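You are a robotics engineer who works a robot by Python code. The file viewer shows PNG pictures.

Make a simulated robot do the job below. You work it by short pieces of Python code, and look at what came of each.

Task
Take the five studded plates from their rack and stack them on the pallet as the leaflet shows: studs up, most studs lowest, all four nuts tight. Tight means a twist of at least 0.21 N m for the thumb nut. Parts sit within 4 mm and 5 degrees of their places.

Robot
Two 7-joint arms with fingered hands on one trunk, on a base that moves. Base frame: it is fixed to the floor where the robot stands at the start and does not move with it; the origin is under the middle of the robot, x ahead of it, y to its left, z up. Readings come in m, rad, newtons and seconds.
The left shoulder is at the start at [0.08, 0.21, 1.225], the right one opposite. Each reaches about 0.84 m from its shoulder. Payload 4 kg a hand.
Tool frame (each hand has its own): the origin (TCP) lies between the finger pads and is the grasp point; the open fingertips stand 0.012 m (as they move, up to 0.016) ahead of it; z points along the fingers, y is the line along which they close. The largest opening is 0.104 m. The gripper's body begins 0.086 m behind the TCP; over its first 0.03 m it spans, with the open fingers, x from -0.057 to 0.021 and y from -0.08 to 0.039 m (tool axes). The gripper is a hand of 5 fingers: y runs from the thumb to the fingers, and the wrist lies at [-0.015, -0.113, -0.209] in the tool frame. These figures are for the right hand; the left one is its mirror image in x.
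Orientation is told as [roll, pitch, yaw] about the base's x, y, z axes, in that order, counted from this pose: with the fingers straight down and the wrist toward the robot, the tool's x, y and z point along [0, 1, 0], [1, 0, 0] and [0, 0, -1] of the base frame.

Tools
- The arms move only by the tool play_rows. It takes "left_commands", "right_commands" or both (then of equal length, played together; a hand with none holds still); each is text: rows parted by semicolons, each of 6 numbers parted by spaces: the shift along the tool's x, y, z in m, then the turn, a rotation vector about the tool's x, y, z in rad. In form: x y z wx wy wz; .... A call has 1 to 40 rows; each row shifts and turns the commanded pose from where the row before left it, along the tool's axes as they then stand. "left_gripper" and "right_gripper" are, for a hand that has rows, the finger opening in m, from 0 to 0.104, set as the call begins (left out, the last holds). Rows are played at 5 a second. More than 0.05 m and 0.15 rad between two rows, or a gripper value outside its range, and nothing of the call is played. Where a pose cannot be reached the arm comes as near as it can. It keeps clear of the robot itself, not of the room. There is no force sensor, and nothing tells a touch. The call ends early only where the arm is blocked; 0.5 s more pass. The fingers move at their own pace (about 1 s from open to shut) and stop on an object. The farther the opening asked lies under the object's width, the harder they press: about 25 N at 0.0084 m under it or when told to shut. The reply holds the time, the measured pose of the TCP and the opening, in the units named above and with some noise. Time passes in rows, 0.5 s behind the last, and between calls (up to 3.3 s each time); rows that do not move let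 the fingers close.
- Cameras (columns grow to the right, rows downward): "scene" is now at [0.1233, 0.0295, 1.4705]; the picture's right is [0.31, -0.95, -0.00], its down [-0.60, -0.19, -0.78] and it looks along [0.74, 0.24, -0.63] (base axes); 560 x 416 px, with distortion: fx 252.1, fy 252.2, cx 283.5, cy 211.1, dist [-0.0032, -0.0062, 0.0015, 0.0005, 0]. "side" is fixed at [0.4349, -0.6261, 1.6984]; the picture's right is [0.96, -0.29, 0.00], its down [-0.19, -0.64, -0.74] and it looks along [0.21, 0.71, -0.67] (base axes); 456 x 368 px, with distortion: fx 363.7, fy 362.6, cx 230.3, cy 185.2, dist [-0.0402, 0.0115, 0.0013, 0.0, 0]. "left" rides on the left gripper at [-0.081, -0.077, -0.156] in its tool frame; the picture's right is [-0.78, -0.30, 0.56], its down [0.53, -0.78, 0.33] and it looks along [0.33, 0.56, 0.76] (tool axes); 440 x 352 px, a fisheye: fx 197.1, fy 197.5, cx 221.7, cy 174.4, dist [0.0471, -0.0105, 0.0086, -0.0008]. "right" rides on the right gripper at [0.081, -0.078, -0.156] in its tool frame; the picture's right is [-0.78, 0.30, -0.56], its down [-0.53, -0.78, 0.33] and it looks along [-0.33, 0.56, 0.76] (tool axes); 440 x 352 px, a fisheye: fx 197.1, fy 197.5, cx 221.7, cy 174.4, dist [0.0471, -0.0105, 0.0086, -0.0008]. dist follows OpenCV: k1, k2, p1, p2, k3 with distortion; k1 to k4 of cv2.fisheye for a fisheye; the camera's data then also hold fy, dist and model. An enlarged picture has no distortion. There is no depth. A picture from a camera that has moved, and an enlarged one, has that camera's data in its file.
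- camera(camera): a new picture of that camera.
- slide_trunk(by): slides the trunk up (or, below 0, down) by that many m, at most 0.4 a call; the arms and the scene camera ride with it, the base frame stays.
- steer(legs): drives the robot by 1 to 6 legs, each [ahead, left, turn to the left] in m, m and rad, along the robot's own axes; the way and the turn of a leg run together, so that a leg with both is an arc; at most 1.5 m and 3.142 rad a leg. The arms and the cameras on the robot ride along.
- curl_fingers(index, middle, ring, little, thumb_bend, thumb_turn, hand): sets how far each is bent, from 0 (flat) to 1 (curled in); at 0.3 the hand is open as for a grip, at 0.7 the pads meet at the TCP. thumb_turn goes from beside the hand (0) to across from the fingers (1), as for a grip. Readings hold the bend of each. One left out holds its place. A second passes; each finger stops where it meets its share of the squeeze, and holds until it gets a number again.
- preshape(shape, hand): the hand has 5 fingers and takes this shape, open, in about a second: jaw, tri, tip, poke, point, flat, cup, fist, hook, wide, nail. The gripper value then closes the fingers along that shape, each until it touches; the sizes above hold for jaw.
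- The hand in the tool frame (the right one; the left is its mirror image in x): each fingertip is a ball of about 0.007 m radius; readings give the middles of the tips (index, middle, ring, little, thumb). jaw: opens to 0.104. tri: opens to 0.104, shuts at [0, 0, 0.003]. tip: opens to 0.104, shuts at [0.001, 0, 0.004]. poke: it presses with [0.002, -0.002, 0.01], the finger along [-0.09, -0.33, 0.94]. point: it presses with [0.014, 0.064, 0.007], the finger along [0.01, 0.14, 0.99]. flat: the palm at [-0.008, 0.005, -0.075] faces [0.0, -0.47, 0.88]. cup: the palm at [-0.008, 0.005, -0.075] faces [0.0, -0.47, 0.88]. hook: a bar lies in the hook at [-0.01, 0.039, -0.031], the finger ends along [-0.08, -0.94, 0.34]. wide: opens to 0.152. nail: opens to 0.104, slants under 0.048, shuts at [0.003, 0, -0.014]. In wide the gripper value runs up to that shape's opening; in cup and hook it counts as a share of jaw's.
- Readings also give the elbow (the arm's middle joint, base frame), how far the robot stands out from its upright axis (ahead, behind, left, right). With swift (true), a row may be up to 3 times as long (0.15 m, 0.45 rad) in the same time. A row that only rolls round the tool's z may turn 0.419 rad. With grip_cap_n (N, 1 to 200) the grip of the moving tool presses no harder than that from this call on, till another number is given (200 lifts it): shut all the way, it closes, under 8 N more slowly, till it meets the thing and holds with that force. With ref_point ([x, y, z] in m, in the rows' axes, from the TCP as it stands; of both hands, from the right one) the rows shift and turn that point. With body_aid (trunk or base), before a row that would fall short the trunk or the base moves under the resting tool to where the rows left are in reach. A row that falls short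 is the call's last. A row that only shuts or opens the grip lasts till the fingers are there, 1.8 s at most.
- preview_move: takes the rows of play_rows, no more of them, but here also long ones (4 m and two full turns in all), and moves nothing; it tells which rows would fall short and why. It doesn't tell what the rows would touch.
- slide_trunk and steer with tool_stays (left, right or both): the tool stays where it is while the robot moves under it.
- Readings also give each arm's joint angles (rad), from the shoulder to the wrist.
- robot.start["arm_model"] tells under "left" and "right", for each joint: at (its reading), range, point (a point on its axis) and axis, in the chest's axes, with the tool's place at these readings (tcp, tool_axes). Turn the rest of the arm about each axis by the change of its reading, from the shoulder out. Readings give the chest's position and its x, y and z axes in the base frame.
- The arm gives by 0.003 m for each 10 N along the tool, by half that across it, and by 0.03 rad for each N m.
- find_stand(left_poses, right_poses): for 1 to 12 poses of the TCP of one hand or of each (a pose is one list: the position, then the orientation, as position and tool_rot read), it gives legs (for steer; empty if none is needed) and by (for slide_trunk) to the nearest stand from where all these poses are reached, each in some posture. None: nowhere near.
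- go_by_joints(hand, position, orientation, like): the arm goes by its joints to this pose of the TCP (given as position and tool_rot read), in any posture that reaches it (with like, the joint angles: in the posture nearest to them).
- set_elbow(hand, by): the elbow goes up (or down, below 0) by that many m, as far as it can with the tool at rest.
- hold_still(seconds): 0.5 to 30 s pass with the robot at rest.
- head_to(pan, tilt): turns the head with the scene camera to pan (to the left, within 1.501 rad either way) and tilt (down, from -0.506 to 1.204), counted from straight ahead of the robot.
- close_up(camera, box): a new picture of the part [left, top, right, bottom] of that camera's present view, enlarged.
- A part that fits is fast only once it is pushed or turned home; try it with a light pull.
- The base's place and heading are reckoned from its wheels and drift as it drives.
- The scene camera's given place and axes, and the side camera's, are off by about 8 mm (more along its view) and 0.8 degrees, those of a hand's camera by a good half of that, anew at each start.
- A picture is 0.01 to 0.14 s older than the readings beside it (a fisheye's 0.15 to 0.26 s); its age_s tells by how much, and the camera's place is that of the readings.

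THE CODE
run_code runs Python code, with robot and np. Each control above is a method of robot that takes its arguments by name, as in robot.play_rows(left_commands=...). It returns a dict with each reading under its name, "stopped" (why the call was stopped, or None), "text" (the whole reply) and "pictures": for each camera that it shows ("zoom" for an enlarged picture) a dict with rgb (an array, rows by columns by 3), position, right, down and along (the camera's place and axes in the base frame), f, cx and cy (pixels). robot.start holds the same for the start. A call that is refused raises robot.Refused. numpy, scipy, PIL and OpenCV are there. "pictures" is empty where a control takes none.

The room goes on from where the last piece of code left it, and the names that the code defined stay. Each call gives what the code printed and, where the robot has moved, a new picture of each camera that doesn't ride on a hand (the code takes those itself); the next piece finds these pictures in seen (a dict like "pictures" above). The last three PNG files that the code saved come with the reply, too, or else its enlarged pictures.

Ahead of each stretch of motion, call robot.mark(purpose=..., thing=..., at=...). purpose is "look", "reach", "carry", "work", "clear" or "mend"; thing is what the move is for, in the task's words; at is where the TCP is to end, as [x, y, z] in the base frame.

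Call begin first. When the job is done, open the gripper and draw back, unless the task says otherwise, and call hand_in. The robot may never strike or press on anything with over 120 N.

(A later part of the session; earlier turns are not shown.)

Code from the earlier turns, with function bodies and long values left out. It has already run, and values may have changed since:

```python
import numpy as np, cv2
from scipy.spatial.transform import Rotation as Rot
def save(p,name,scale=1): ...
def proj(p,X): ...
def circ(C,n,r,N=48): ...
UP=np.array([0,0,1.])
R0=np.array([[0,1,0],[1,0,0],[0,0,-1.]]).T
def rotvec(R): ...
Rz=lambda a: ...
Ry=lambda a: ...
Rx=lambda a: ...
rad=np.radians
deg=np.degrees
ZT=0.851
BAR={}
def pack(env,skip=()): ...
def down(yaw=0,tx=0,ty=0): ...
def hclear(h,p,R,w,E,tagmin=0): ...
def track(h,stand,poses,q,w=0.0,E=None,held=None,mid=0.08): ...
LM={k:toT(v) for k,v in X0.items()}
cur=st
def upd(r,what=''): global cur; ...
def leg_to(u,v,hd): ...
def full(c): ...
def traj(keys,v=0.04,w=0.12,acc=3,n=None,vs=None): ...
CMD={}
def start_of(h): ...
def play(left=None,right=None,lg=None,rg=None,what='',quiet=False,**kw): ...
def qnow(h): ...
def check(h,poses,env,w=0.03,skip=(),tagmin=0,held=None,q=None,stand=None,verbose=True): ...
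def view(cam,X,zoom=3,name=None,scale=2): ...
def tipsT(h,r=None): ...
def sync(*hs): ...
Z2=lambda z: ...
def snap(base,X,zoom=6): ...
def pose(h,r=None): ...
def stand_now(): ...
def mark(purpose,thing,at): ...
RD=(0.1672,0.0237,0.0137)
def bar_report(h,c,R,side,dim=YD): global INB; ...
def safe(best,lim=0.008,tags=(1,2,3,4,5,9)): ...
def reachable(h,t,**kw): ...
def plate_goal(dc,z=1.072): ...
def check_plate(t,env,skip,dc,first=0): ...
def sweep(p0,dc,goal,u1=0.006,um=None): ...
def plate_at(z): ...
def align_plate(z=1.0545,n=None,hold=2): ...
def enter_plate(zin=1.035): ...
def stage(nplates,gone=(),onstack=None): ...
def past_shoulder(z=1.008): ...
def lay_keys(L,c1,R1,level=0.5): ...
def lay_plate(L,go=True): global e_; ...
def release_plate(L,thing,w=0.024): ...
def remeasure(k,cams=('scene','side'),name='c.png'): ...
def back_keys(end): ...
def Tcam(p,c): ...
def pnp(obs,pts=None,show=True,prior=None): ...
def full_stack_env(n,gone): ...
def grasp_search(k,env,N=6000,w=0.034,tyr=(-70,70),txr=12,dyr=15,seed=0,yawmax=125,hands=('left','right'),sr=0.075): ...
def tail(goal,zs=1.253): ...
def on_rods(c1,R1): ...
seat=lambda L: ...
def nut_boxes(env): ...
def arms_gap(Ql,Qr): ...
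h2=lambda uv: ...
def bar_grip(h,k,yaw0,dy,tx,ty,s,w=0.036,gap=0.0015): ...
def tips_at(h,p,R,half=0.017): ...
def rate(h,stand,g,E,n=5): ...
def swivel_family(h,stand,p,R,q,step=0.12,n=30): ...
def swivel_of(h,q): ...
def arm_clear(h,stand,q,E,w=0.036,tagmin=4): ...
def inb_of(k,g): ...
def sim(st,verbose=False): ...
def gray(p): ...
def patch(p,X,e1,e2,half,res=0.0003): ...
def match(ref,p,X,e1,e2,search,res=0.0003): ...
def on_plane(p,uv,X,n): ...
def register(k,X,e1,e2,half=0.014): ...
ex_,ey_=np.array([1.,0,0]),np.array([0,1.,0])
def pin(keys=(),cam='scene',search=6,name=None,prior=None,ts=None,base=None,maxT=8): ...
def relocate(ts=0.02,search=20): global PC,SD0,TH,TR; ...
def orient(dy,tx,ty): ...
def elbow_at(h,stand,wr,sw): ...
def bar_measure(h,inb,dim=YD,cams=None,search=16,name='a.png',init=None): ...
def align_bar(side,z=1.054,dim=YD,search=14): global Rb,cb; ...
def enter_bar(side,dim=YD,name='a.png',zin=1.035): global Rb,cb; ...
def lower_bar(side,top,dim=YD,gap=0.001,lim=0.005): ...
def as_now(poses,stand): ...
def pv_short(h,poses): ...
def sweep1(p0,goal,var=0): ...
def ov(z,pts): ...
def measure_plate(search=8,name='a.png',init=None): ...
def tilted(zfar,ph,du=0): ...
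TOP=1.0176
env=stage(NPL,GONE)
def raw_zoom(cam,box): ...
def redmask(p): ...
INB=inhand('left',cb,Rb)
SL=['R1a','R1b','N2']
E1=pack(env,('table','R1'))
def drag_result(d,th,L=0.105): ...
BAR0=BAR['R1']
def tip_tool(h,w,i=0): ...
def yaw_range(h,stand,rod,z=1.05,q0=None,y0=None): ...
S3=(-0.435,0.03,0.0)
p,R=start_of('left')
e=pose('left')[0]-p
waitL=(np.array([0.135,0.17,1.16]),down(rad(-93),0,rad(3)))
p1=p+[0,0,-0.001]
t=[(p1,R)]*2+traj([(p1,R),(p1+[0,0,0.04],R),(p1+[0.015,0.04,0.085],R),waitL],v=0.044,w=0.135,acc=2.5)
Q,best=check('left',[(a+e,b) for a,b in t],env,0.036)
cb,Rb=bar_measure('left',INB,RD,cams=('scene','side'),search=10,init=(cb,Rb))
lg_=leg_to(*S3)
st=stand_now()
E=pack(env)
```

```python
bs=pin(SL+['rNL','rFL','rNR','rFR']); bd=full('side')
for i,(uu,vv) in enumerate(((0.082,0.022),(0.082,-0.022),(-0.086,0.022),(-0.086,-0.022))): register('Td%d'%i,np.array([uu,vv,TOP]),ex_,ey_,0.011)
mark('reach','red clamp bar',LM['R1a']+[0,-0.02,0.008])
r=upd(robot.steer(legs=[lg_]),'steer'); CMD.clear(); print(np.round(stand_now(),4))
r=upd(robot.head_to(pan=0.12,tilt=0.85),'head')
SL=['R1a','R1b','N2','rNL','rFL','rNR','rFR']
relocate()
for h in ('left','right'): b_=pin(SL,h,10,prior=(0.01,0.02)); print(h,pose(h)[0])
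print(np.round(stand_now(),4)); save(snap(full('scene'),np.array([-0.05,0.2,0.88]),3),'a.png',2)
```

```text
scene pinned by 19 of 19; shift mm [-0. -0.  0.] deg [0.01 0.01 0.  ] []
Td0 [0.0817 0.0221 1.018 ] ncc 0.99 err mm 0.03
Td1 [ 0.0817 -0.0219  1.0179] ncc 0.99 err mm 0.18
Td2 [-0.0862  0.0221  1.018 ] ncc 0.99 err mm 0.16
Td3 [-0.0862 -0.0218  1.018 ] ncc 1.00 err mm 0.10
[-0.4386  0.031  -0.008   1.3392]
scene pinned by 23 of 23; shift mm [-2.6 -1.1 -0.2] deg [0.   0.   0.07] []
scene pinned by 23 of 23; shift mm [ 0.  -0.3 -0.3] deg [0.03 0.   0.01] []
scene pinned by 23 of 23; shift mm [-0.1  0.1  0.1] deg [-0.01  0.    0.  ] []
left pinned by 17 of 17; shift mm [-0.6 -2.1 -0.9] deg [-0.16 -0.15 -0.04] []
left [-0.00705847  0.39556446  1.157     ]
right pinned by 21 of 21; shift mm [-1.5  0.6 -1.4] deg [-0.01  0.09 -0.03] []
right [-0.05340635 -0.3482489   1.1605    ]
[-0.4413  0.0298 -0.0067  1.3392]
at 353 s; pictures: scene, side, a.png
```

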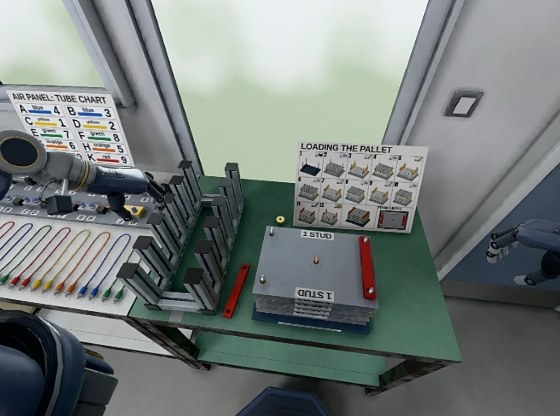

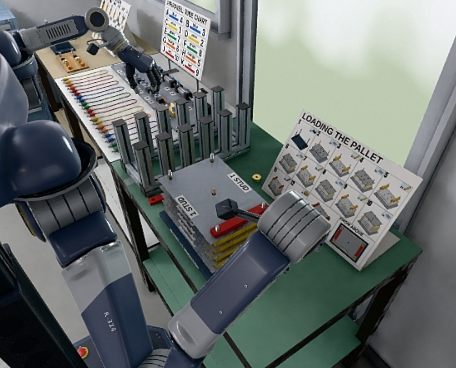

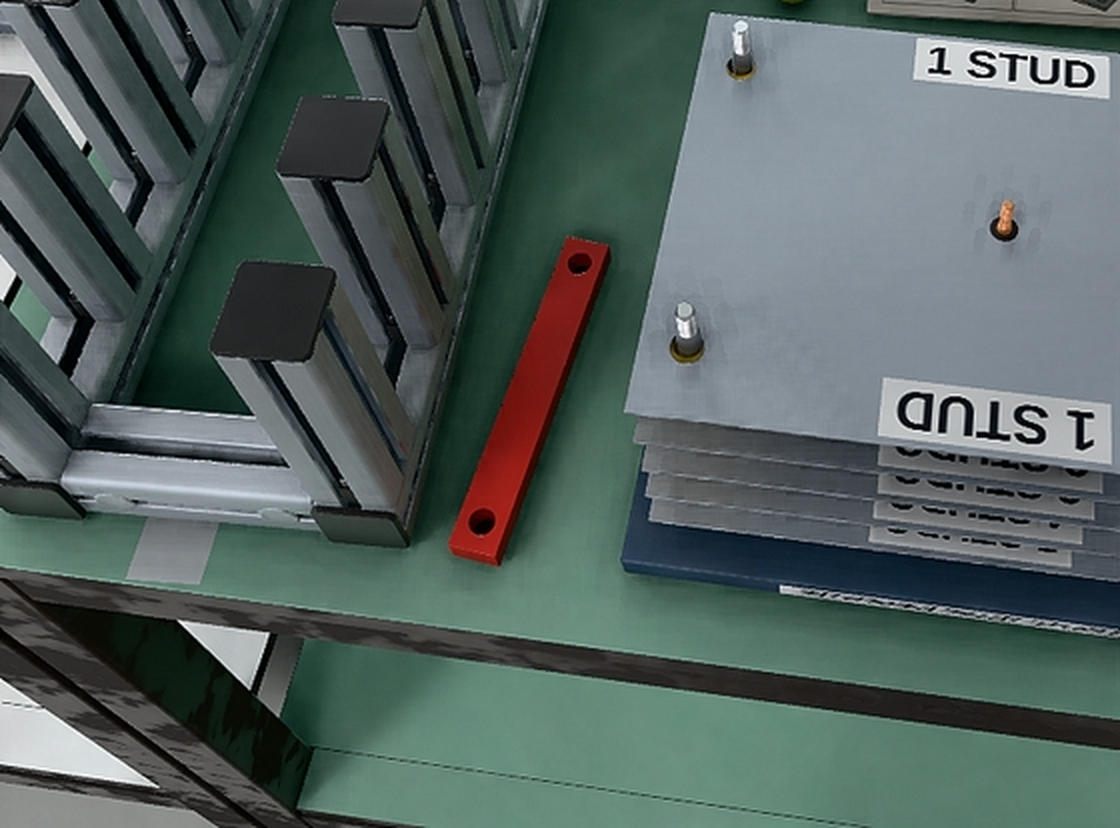

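```python
TOP=1.018
bs=pin(SL); z=Z2(snap(bs,np.array([-0.11,0.22,0.87]),5)); im=z['rgb'].copy()
def boxlines(z_,im,keys,e=None):
    for k in keys:
        c,R,hh=(e or env)[k]; V=np.array([[a,b,d] for a in(-1,1) for b in(-1,1) for d in(-1,1)])*hh@R.T+c
        for i in range(8):
            for j in (1,2,4):
                if i&j==0:
                    P_=V[i]+np.linspace(0,1,120)[:,None]*(V[i|j]-V[i])
                    for uv in proj(z_,P_):
                        if np.abs(uv).max()<3000: cv2.circle(im,tuple(np.round(uv).astype(int)),0,(255,0,255),-1)
boxlines(z,im,('post0-1','rackbase','pallet','stack','R1','table')); save(im,'a.png'); zmouth=z
z2=Z2(view('side',np.array([-0.11,0.22,0.90]),5)); im=z2['rgb'].copy(); boxlines(z2,im,('post0-1','rackbase','pallet','stack','R1','table')); save(im,'b.png')
```

```text
scene pinned by 23 of 23; shift mm [-0.1  0.1  0.1] deg [-0.01  0.    0.  ] []
at 353 s; pictures: a.png, b.png
```

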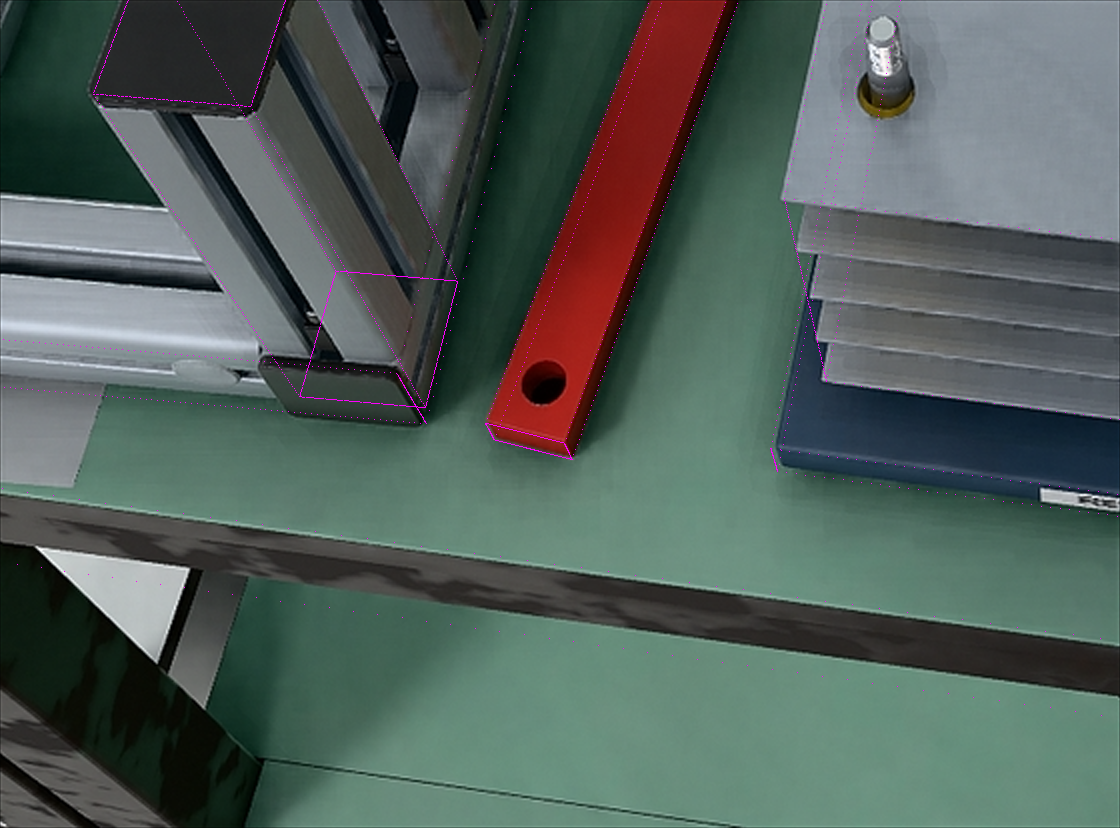

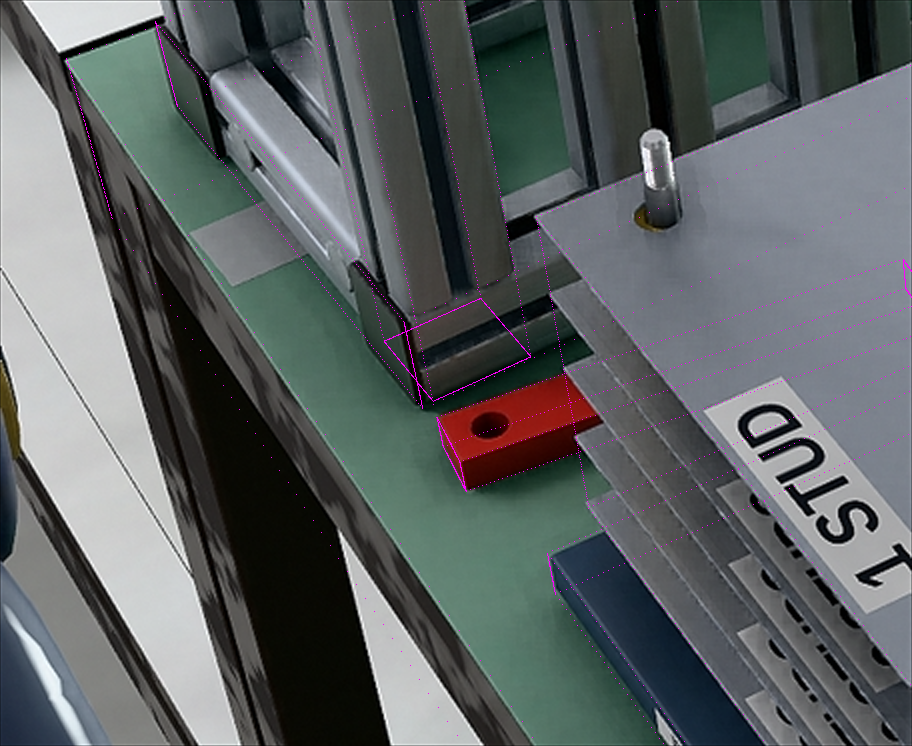

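```python
c,R,hh=env['stack']; env['stack']=(np.array([-0.002,0,(0.898+TOP)/2]),R,np.array([0.0995,0.144,(TOP-0.898)/2])); env['redR']=(np.array([0,-0.1236,TOP+0.007]),np.eye(3),np.array([0.0838,0.012,0.007]))
E1=pack(env,('table','R1'))
print(cur['right_fingertips'],cur['right_grip_width'])
tipI=np.array(cur['right_fingertips'][0]); Rd=Rz(rad(78))@R0@Ry(rad(-24))@Rx(rad(-3)); pd_=LM['R1a']+[0,0,0.0036]-Rd@tipI
print('tips over bench mm',(((pd_+np.array(cur['right_fingertips'])@Rd.T)[:,2]-ZT)*1000).round(1))
sync('right'); hovd=pd_+[0,0,0.013]
keysD=[(np.array([-0.10,-0.13,1.13]),down(rad(45),0,rad(-5))),(np.array([-0.155,0.12,1.07]),Rz(rad(72))@R0@Ry(rad(-18))),(pd_+[-0.045,-0.004,0.10],Rd),(pd_+[-0.008,0,0.035],Rd),(hovd,Rd)]
t=traj([start_of('right')]+keysD,v=0.044,w=0.14,vs=[0.044,0.044,0.04,0.03,0.015])
Q,best=check('right',t,env,0.035); print(Q[-1].round(2),arms_gap([qnow('left')],Q).min())
print([(round(hclear('right',p_,R_,0.035,E1)[0]*1000),hclear('right',p_,R_,0.035,E1)[1]) for p_,R_ in t[-10:]])
th=rad(12); pe=pd_-0.082*np.array([np.cos(th),np.sin(th),0]); td=traj([(pd_,Rd),(pe,Rd)],v=0.012)
print([(round(hclear('right',p_,R_,0.035,E1)[0]*1000),hclear('right',p_,R_,0.035,E1)[1]) for p_,R_ in [(pd_,Rd)]+td])
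H,c_,an=drag_result(0.082,th); BAR['R1']=(c_,an); g_=bar_grip('right','R1',an+np.pi/2,-11,-2,-11,-0.014,w=0.034,gap=0.0008); BAR['R1']=BAR0
print(c_,deg(an),g_[0],hclear('right',*g_,0.034,E1),((tips_at('right',*g_)[:,2]-ZT)*1000).round(1))
print(pv_short('right',t+[(pd_,Rd),(pe,Rd),(g_[0]+[0,0,0.02],g_[1]),g_]))
```

```text
[[0.0063, 0.0247, 0.0047], [-0.0109, 0.0253, 0.0044], [-0.0274, 0.0261, -0.0004], [-0.042, 0.0272, -0.0131], [-0.0001, -0.026, 0.003]] 0.0349
tips over bench mm [17.4 24.7 35.8 53.4 19.1]
right 21 rows; ik err 0.0000 at 8; joint margin 0.14 at 7; self 0.009; {0: (0.01, 'R1', 20), 1: (0.012, 'stack', 20), 2: (0.018, 'stack', 20), 3: (0.102, 'stack', 20), 4: (0.062, 'rodNR', 20), 5: (0.069, 'rodNR', 20)}
[-0.03  0.79 -1.79  1.48  0.07 -0.86  0.51] 0.13
[(57, 'rodNL'), (50, 'rodNL'), (44, 'stack'), (48, 'stack'), (35, 'post0-1'), (27, 'post0-1'), (22, 'post0-1'), (18, 'stack'), (14, 'stack'), (12, 'stack')]
[(10, 'pallet'), (10, 'pallet'), (9, 'pallet'), (10, 'pallet'), (17, 'pallet'), (27, 'pallet'), (38, 'pallet'), (49, 'pallet'), (53, 'pallet'), (56, 'pallet'), (56, 'pallet')]
[-0.11127187  0.21610882  0.86475583] 3.62030374991557 [-0.12524393  0.2152248   0.86327882] (np.float64(0.010121015509217434), 'rackbase', np.int64(0), array([-0.164923  ,  0.09863072,  1.06728775])) [ 7.8 11.  18.  32.6  8.8]
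every row is in reach
at 353 s; pictures: scene, side
```

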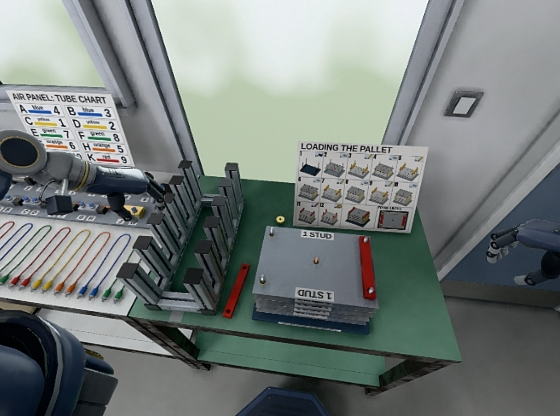

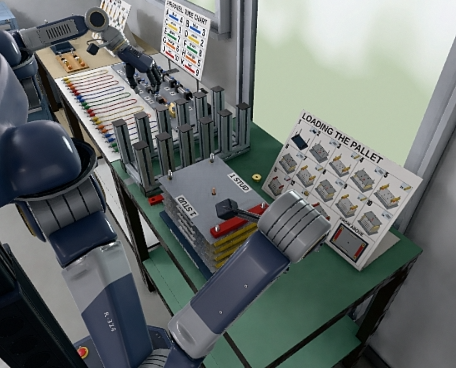

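```python
keysD=[(np.array([-0.03,-0.13,1.14]),down(rad(45),0,rad(-4))),(np.array([-0.11,0.12,1.095]),Rz(rad(72))@R0@Ry(rad(-16))),(pd_+[-0.043,-0.003,0.11],Rd),(pd_+[-0.008,0,0.035],Rd),(hovd,Rd)]
t=traj([start_of('right')]+keysD,v=0.044,w=0.14,vs=[0.044,0.044,0.04,0.03,0.015])
Q,best=check('right',t,env,0.035); st=stand_now(); print([round(swivel_of('right',q)) for q in Q[::2]],swivel_of('right',qnow('right')))
for nm_,P_ in (('hole',(pd_,Rd)),('end',(pe,Rd)),('grip',g_)):
    fam=swivel_family('right',st,*P_,Q[-1],n=40); print(nm_,[(round(swivel_of('right',q)),round(arm_clear('right',st,q,E1)[0]*1000)) for q in fam[::3]])
print(pv_short('right',t+[(pd_,Rd),(pe,Rd),(g_[0]+[0,0,0.02],g_[1]),g_]))
```

```text
right 22 rows; ik err 0.0000 at 0; joint margin 0.28 at 0; self 0.030; {0: (0.01, 'R1', 21), 1: (0.012, 'stack', 21), 2: (0.018, 'stack', 21), 3: (0.102, 'stack', 21), 4: (0.061, 'rodNR', 21), 5: (0.069, 'rodNR', 21)}
[-139, -135, -130, -124, -119, -115, -111, -111, -113, -114, -115] -140.74544577664713
hole [(-48, 53), (-63, 56), (-79, 58), (-95, 57), (-111, 55), (-127, 53), (-143, 52), (-156, 50), (-165, 50), (-171, 49), (-175, 49), (-178, 49), (179, 49), (176, 49), (172, 49), (167, 49)]
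end [(-51, 125), (-67, 114), (-84, 102), (-100, 74), (-117, 64), (-133, 77), (-150, 117), (-166, 124), (-175, 123), (-178, 123), (-179, 123)]
grip [(-46, 27), (-56, 30), (-68, 33), (-81, 34), (-95, 32), (-110, 29), (-125, 27), (-140, 26), (-153, 25), (-163, 24), (-169, 24), (-174, 24), (-179, 24), (177, 24), (172, 24), (166, 24), (159, 25), (148, 25)]
every row is in reach
at 353 s; pictures: scene, side
```

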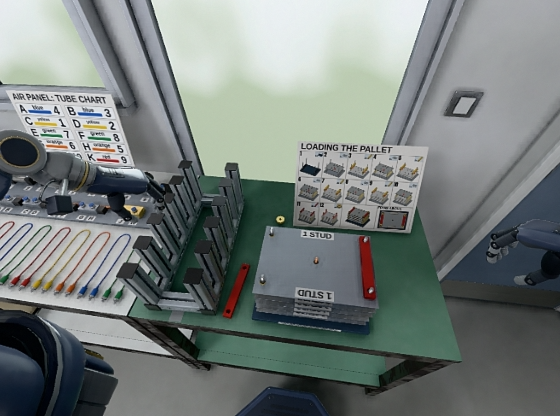

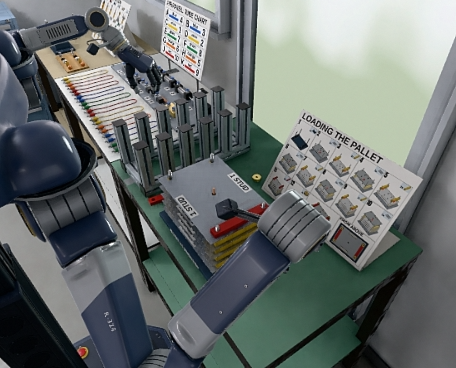

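```python
mark('reach','red clamp bar',pd_)
play(right=t+[t[-1]]*2,what='to R1')
print('swivel',swivel_of('right',qnow('right')),np.round(stand_now(),4))
tp=tipsT('right'); print('index - hole mm',((tp[0]-LM['R1a'])*1000).round(1))
bs=pin(SL); br=full('right')
pts=np.vstack([tp[[0,1,4]]])
def tipdraw(z,P_,extra=None):
    im=z['rgb'].copy()
    for x in P_: 
        for uv in proj(z,circ(x,x-z['position'],0.007,24)): cv2.circle(im,tuple(np.round(uv).astype(int)),1,(255,0,255),-1)
    if extra is not None:
        for uv in proj(z,extra): cv2.circle(im,tuple(np.round(uv).astype(int)),1,(0,255,255),-1)
    return im
ho=np.vstack([circ(LM['R1a'],UP,0.006,16),circ(LM['R1b'],UP,0.006,16)])
for b_,n_,zz in ((bs,'a.png',6),(full('side'),'b.png',6),(br,'c.png',3.5)): save(tipdraw(Z2(snap(b_,tp[0]+[0.01,-0.01,0],zz)),pts,ho),n_)
```

```text
to R1 right t 358.2 at [-0.103   0.2045  0.8852] off mm [-1.4  1.  -1.8] deg [-0.1   0.04 -0.18] grip 0.0349
swivel -121.29962813615104 [-0.4389  0.0319 -0.0067  1.3393]
index - hole mm [-1.4  1.  14.7]
scene pinned by 20 of 20; shift mm [0.  0.2 0. ] deg [-0.01  0.01 -0.01] []
at 358 s; pictures: scene, side, a.png, b.png, c.png
```

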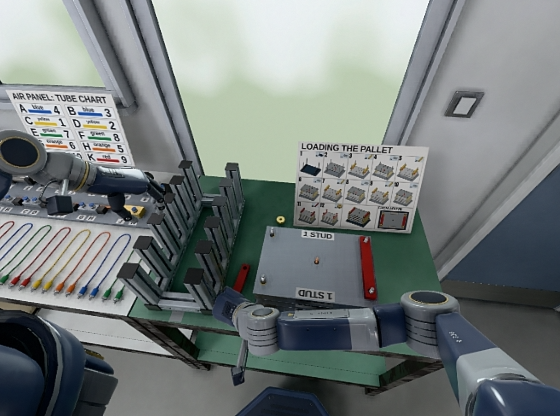

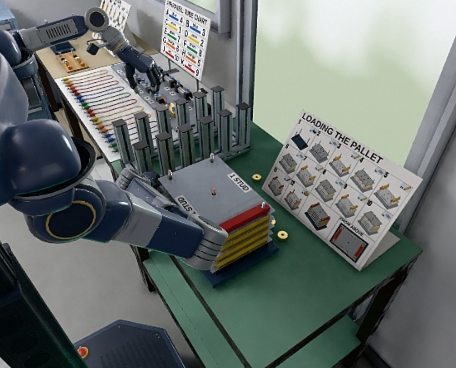

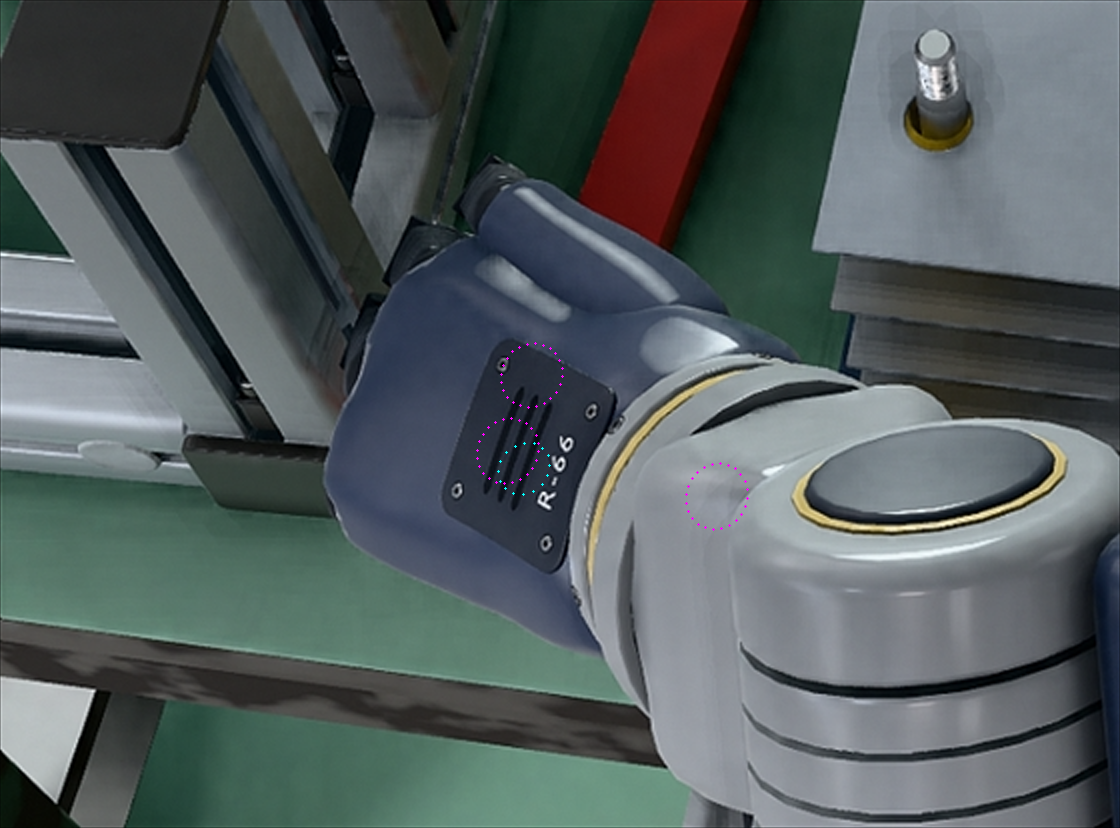

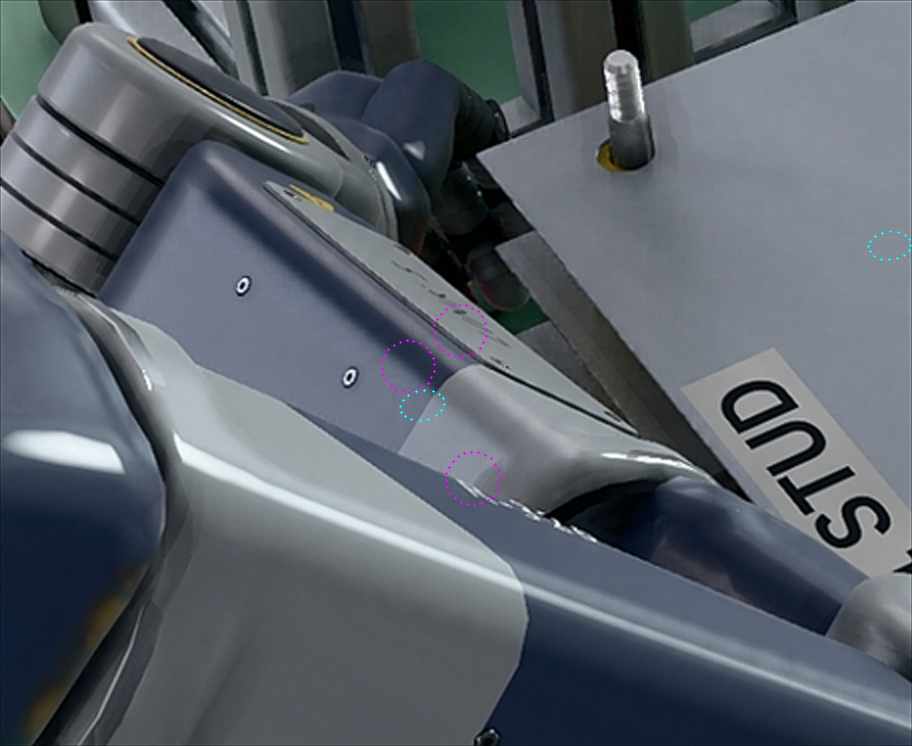

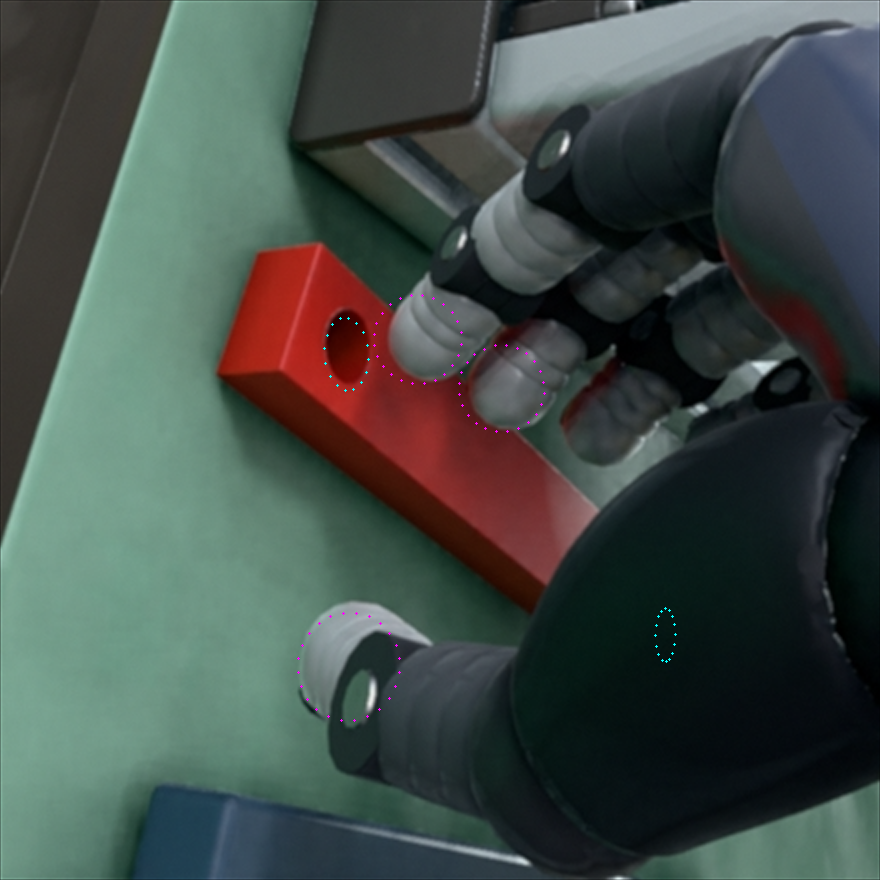

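```python
p,R=start_of('right'); tip0=np.array(cur['right_fingertips'])
t=traj([(p,R),(p+[0.0008,-0.001,-0.0118],R)],v=0.005,acc=1.5)
play(right=t+[t[-1]],what='into hole')
tp=tipsT('right'); print('index - hole mm',((tp[0]-LM['R1a'])*1000).round(1),'tips moved mm',((np.array(cur['right_fingertips'])-tip0)*1000).round(1).tolist(),cur['right_bend'])
br=full('right'); save(tipdraw(Z2(snap(br,tp[0]+[0.005,-0.005,0],6)),tp[[0,1,4]],ho),'c.png')
```

```text
into hole right t 359.4 at [-0.1017  0.2036  0.8746] off mm [-1.   1.1 -0.6] deg [ 0.06 -0.05 -0.24] grip 0.0349
index - hole mm [-0.   0.1  4.2] tips moved mm [[0.0, 0.0, 0.0], [0.0, 0.0, 0.0], [0.0, 0.0, 0.0], [0.0, 0.0, 0.0], [0.0, 0.0, 0.0]] [0.56, 0.56, 0.56, 0.57, 0.57, 1.0]
at 359 s; pictures: scene, side, c.png
```

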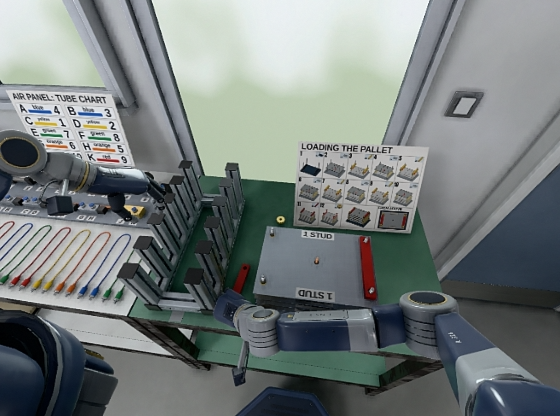

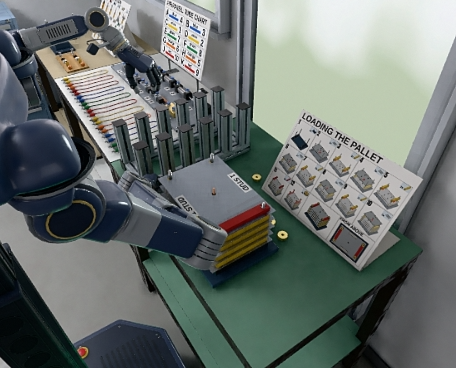

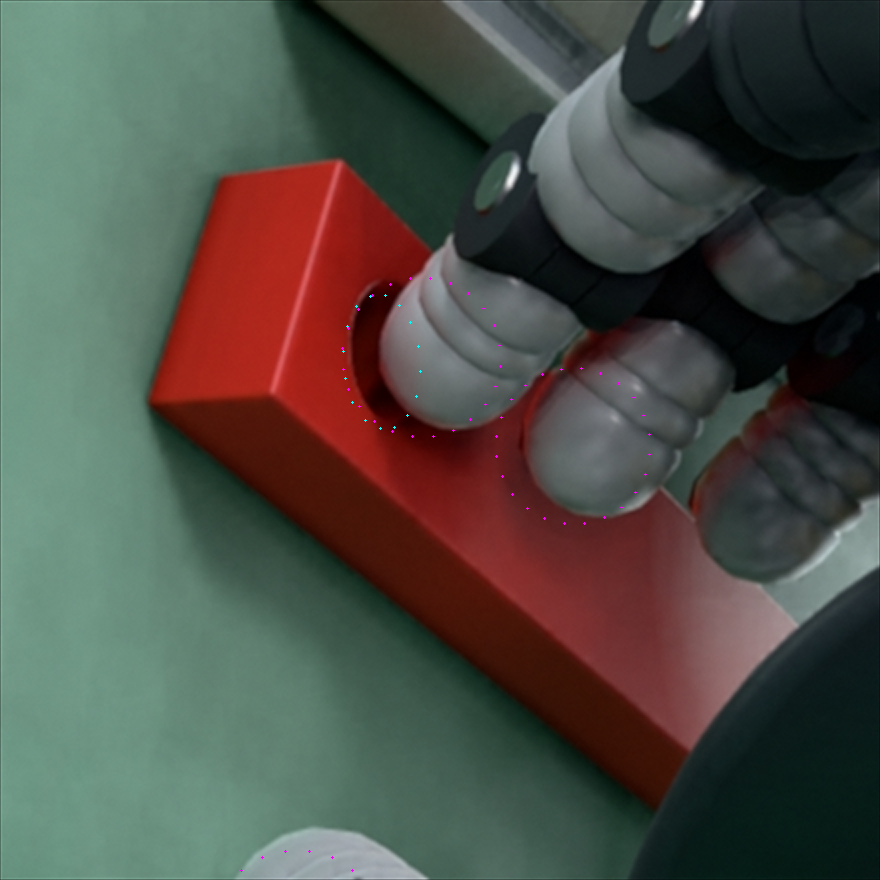

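```python
p,R=start_of('right')
t=traj([(p,R),(p+[-0.0005,0,-0.0033],R)],v=0.003,acc=1.5)
play(right=t+[t[-1]],what='into hole')
tp=tipsT('right'); print('index - hole mm',((tp[0]-LM['R1a'])*1000).round(1),'tips moved mm',((np.array(cur['right_fingertips'])-tip0)*1000).round(1).tolist(),cur['right_bend'])
br=full('right'); save(tipdraw(Z2(snap(br,tp[0]+[0.005,-0.005,0],6)),tp[[0,1,4]],ho),'c.png')
```

```text
into hole right t 360.6 at [-0.1017  0.2048  0.8746] off mm [-0.4  2.3  2.7] deg [ 0.4  -0.11 -0.07] grip 0.0364
index - hole mm [-0.4  1.4  6.2] tips moved mm [[-0.4, 0.0, -1.8], [0.0, 0.0, 0.0], [0.0, 0.0, 0.0], [0.0, 0.0, 0.0], [0.0, 0.0, 0.0]] [0.57, 0.56, 0.56, 0.57, 0.57, 1.0]
at 361 s; pictures: scene, side, c.png
```

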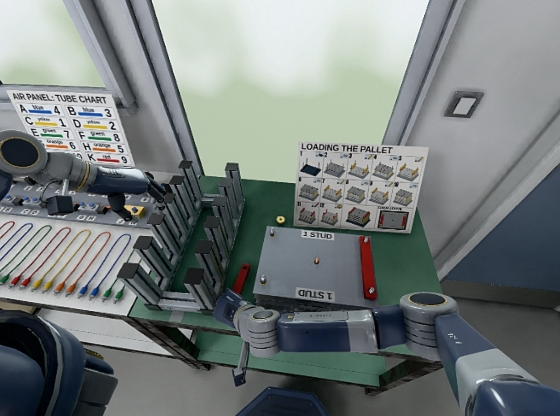

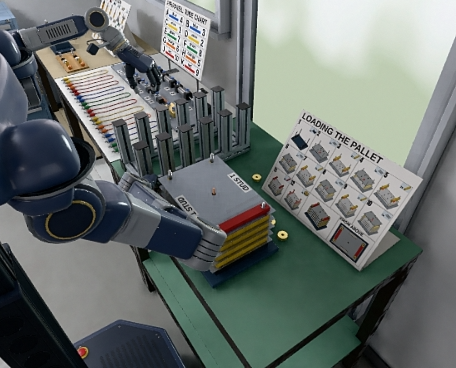

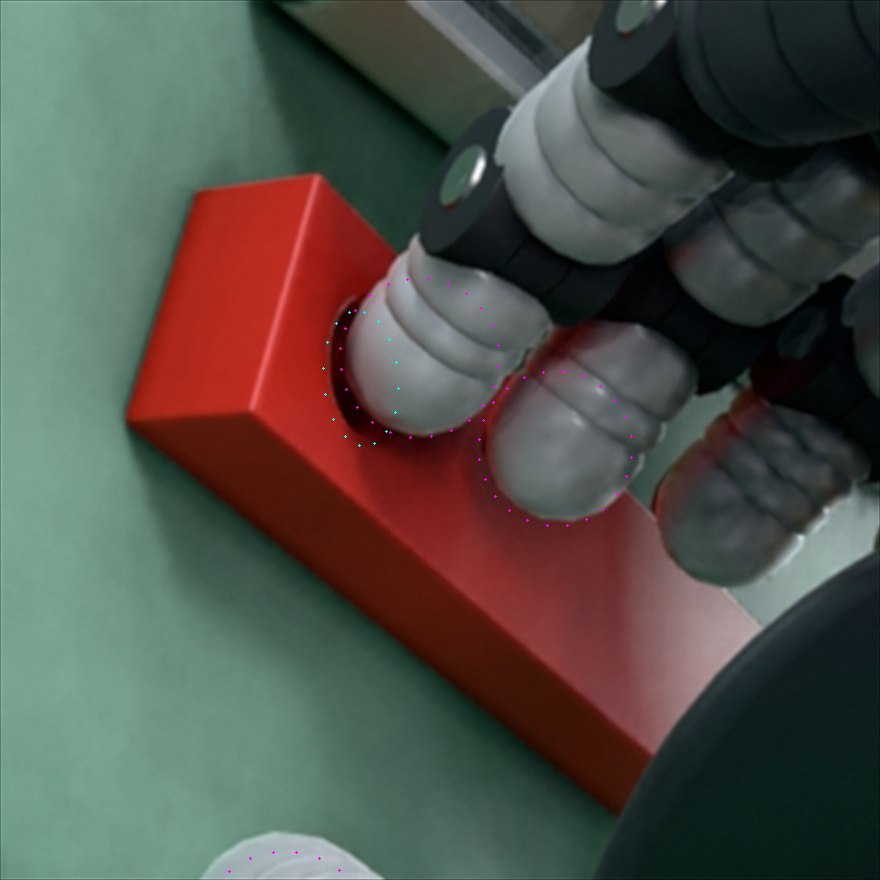

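```python
p,R=start_of('right'); dv=-np.array([np.cos(th),np.sin(th),0])
mark('work','red clamp bar',p+0.082*dv)
t=traj([(p,R),(p+0.006*dv+[0,0,0.0012],R),(p+0.082*dv+[0,0,0.0015],R)],v=0.011,acc=2.5)
play(right=t+[t[-1]],what='drag')
tp=tipsT('right'); print('index',tp[0].round(4),'tips moved mm',((np.array(cur['right_fingertips'])-tip0)*1000).round(1).tolist(),cur['right_bend'])
br=full('right'); save(Z2(snap(br,tp[0]+[0.04,0,0],2.2)),'c.png')
view('scene',np.array([-0.1,0.21,0.87]),4,'b.png')
```

```text
drag right t 363.2 at [-0.18    0.1872  0.8747] off mm [1.5 1.8 1.3] deg [-0.12 -0.07 -0.13] grip 0.0349
index [-0.1803  0.2125  0.8699] tips moved mm [[0.8, -0.2, -1.4], [0.0, 0.0, 0.0], [0.0, 0.0, 0.0], [0.0, 0.0, 0.0], [0.0, 0.0, 0.0]] [0.56, 0.56, 0.56, 0.57, 0.56, 1.0]
at 363 s; pictures: scene, side, c.png, b.png
```

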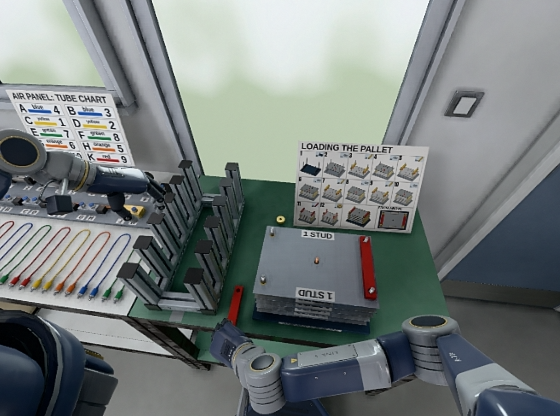

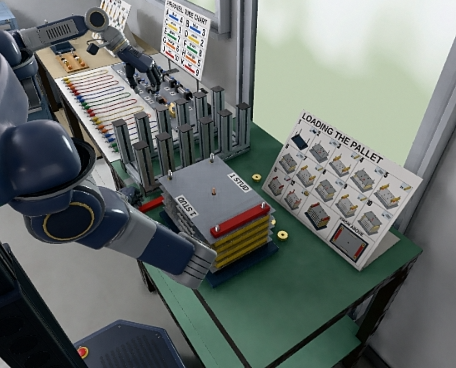

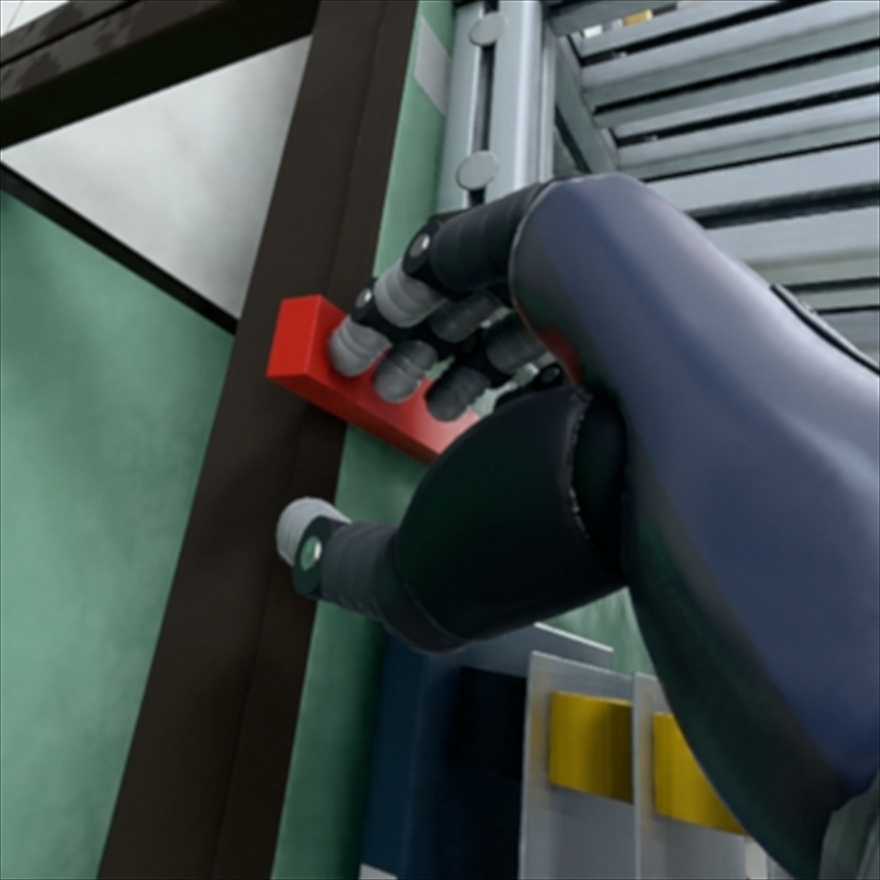

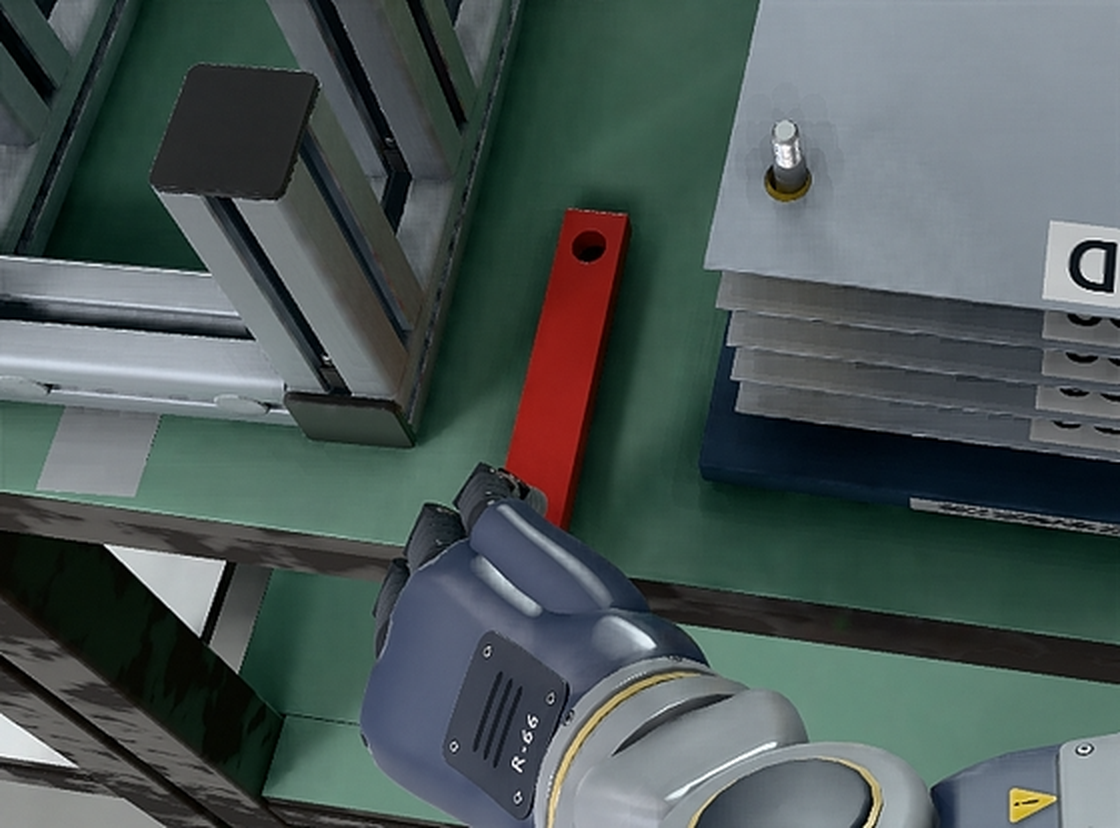

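```python
HAND='right'; SL=['N2','rNL','rFL','rNR','rFR']; SLB=SL; SLR=[]
H,c_,an=drag_result(0.081,th)
cb,Rb=bar_measure('right',None,RD,search=22,init=(c_,Rz(an))); print(cb,deg(rotvec(Rb)))
an=np.arctan2(Rb[1,0],Rb[0,0]); BAR['R1']=(np.r_[cb[:2],BAR0[0][2]],an); env['R1']=(BAR['R1'][0],Rz(an),env['R1'][2])
rg=np.random.default_rng(5); out=[]
for _ in range(2500):
    ty,dy,tx,s,lat=rg.uniform(3,13),rg.uniform(-14,-2),rg.uniform(-4,2),rg.uniform(-0.022,0.0),0
    g_=bar_grip('right','R1',an+np.pi/2,dy,tx,-ty,s,w=0.035,gap=0.0006); tp=tips_at('right',*g_)[:,2]-ZT
    d,n,tg,wr=hclear('right',*g_,0.035,E1); out.append((round(float(d),4),n,int(tg),round(ty,1),round(dy,1),round(tx,1),round(s,3),(tp*1000).round(1).tolist()))
out.sort(reverse=True)
for tymax in (6,9,13):
    for smin in (-0.01,-0.016,-0.022): print(tymax,smin,[o for o in out if o[3]<=tymax and o[6]>=smin][0])
```

```text
scene pinned by 21 of 21; shift mm [-0.1  0.   0.1] deg [-0.01  0.   -0.  ] []
right pinned by 0 of 0; shift mm [0. 0. 0.] deg [0. 0. 0.] []
   fit rejected
edges [('scene', 118), ('right', 93)] median px 0.34 sd mm [0.5  0.28 0.78] deg [0.49 0.35 0.07] 
[-0.11018971  0.21388328  0.86988033] [ 0.20350242 -2.62424083  0.57195614]
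6 -0.01 (-0.0005, 'stack', 2, 6.0, -13.7, 1.3, -0.01, [7.6, 9.4, 15.1, 28.6, 10.0])
6 -0.016 (0.0053, 'stack', 2, 6.0, -13.6, -2.2, -0.015, [8.3, 10.0, 15.6, 29.1, 8.6])
6 -0.022 (0.0099, 'stack', 2, 5.4, -13.6, 1.9, -0.022, [7.7, 9.3, 14.9, 28.2, 10.4])
9 -0.01 (0.0053, 'stack', 2, 8.9, -13.0, -0.7, -0.008, [7.4, 10.0, 16.4, 30.6, 8.9])
9 -0.016 (0.0117, 'stack', 2, 8.6, -12.7, -2.4, -0.016, [8.1, 10.7, 17.0, 31.1, 8.6])
9 -0.022 (0.0133, 'stack', 1, 8.3, -12.5, -2.8, -0.021, [8.5, 10.9, 17.2, 31.2, 8.7])
13 -0.01 (0.0116, 'post0-1', 1, 12.7, -11.4, -3.0, -0.01, [8.1, 11.9, 19.2, 34.2, 8.7])
13 -0.016 (0.0127, 'rackbase', 0, 12.8, -12.0, -3.6, -0.015, [8.6, 12.3, 19.7, 34.7, 8.8])
13 -0.022 (0.0143, 'rackbase', 0, 10.0, -11.3, -4.0, -0.021, [9.1, 12.1, 18.7, 33.1, 8.8])
at 363 s; pictures: a.png
```

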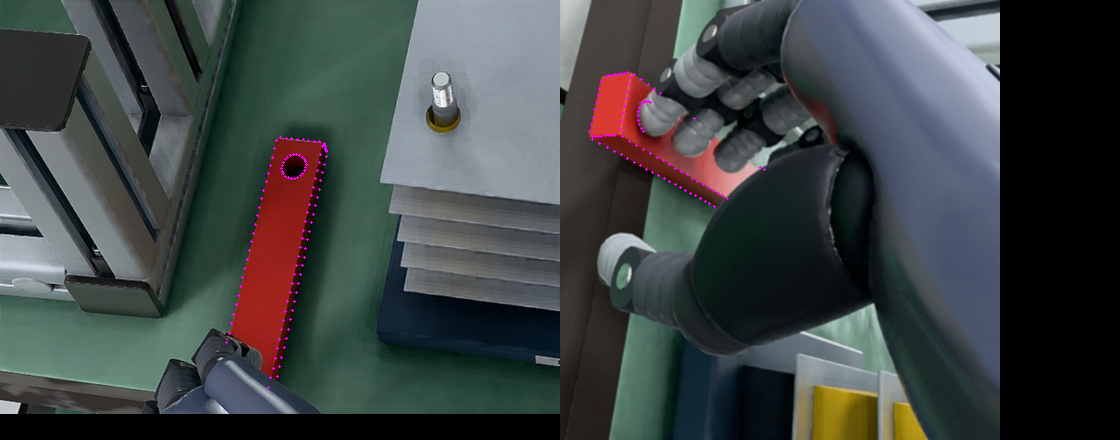

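```python
def gripR1():
    c,an=BAR['R1']; g_=bar_grip('right','R1',an+np.pi/2,-12,-2.2,-8.6,-0.015,w=0.035,gap=0.0005); return (g_[0]+0.0015*np.array([-np.sin(an),np.cos(an),0]),g_[1])
gR=gripR1(); print(gR[0],hclear('right',*gR,0.035,E1))
sync('right'); p,R=start_of('right')
mark('reach','red clamp bar',gR[0])
t=traj([(p,R),(p+[0.001,0,0.013],R),(gR[0]+[-0.008,-0.002,0.026],Rot.from_rotvec(rotvec(R@gR[1].T)*0.2).as_matrix()@gR[1]),(gR[0]+[0,0,0.02],gR[1])],v=0.02,w=0.1,acc=2,vs=[0.006,0.02,0.01])
Q,best=check('right',t,env,0.035); safe(best,0.008); reachable('right',t+[gR])
play(right=t+[t[-1]],what='over R1')
cb,Rb=bar_measure('right',None,RD,search=20,init=(np.r_[cb[:2],ZT+0.0138],Rz(an))); print(cb,deg(rotvec(Rb)))
```

```text
[-0.12520383  0.21523458  0.86309946] (np.float64(0.01009190422523431), 'stack', np.int64(2), array([-0.1647089 ,  0.09932581,  1.06753222]))
right 8 rows; ik err 0.0000 at 0; joint margin 0.68 at 0; self -0.010; {0: (0.002, 'R1', 0), 1: (0.011, 'post0-1', 7), 2: (0.01, 'stack', 7), 3: (0.089, 'stack', 7), 4: (0.043, 'stack', 7), 5: (0.065, 'stack', 5)}
over R1 right t 365.4 at [-0.1311  0.2162  0.8819] off mm [-5.9  1.  -1.2] deg [ 0.48 -0.25  0.88] grip 0.0347
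scene pinned by 18 of 18; shift mm [0.1 0.1 0.1] deg [-0.01  0.   -0.  ] []
right pinned by 0 of 0; shift mm [0. 0. 0.] deg [0. 0. 0.] []
   fit rejected
edges [('scene', 61), ('scene', 62), ('right', 33), ('right', 42)] median px 0.42 sd mm [0.29 0.27 0.73] deg [0.86 0.15 0.08] 
[-0.11162968  0.21179124  0.87649192] [1.50034594 0.40482282 1.83022691]
at 365 s; pictures: scene, side, a.png
```

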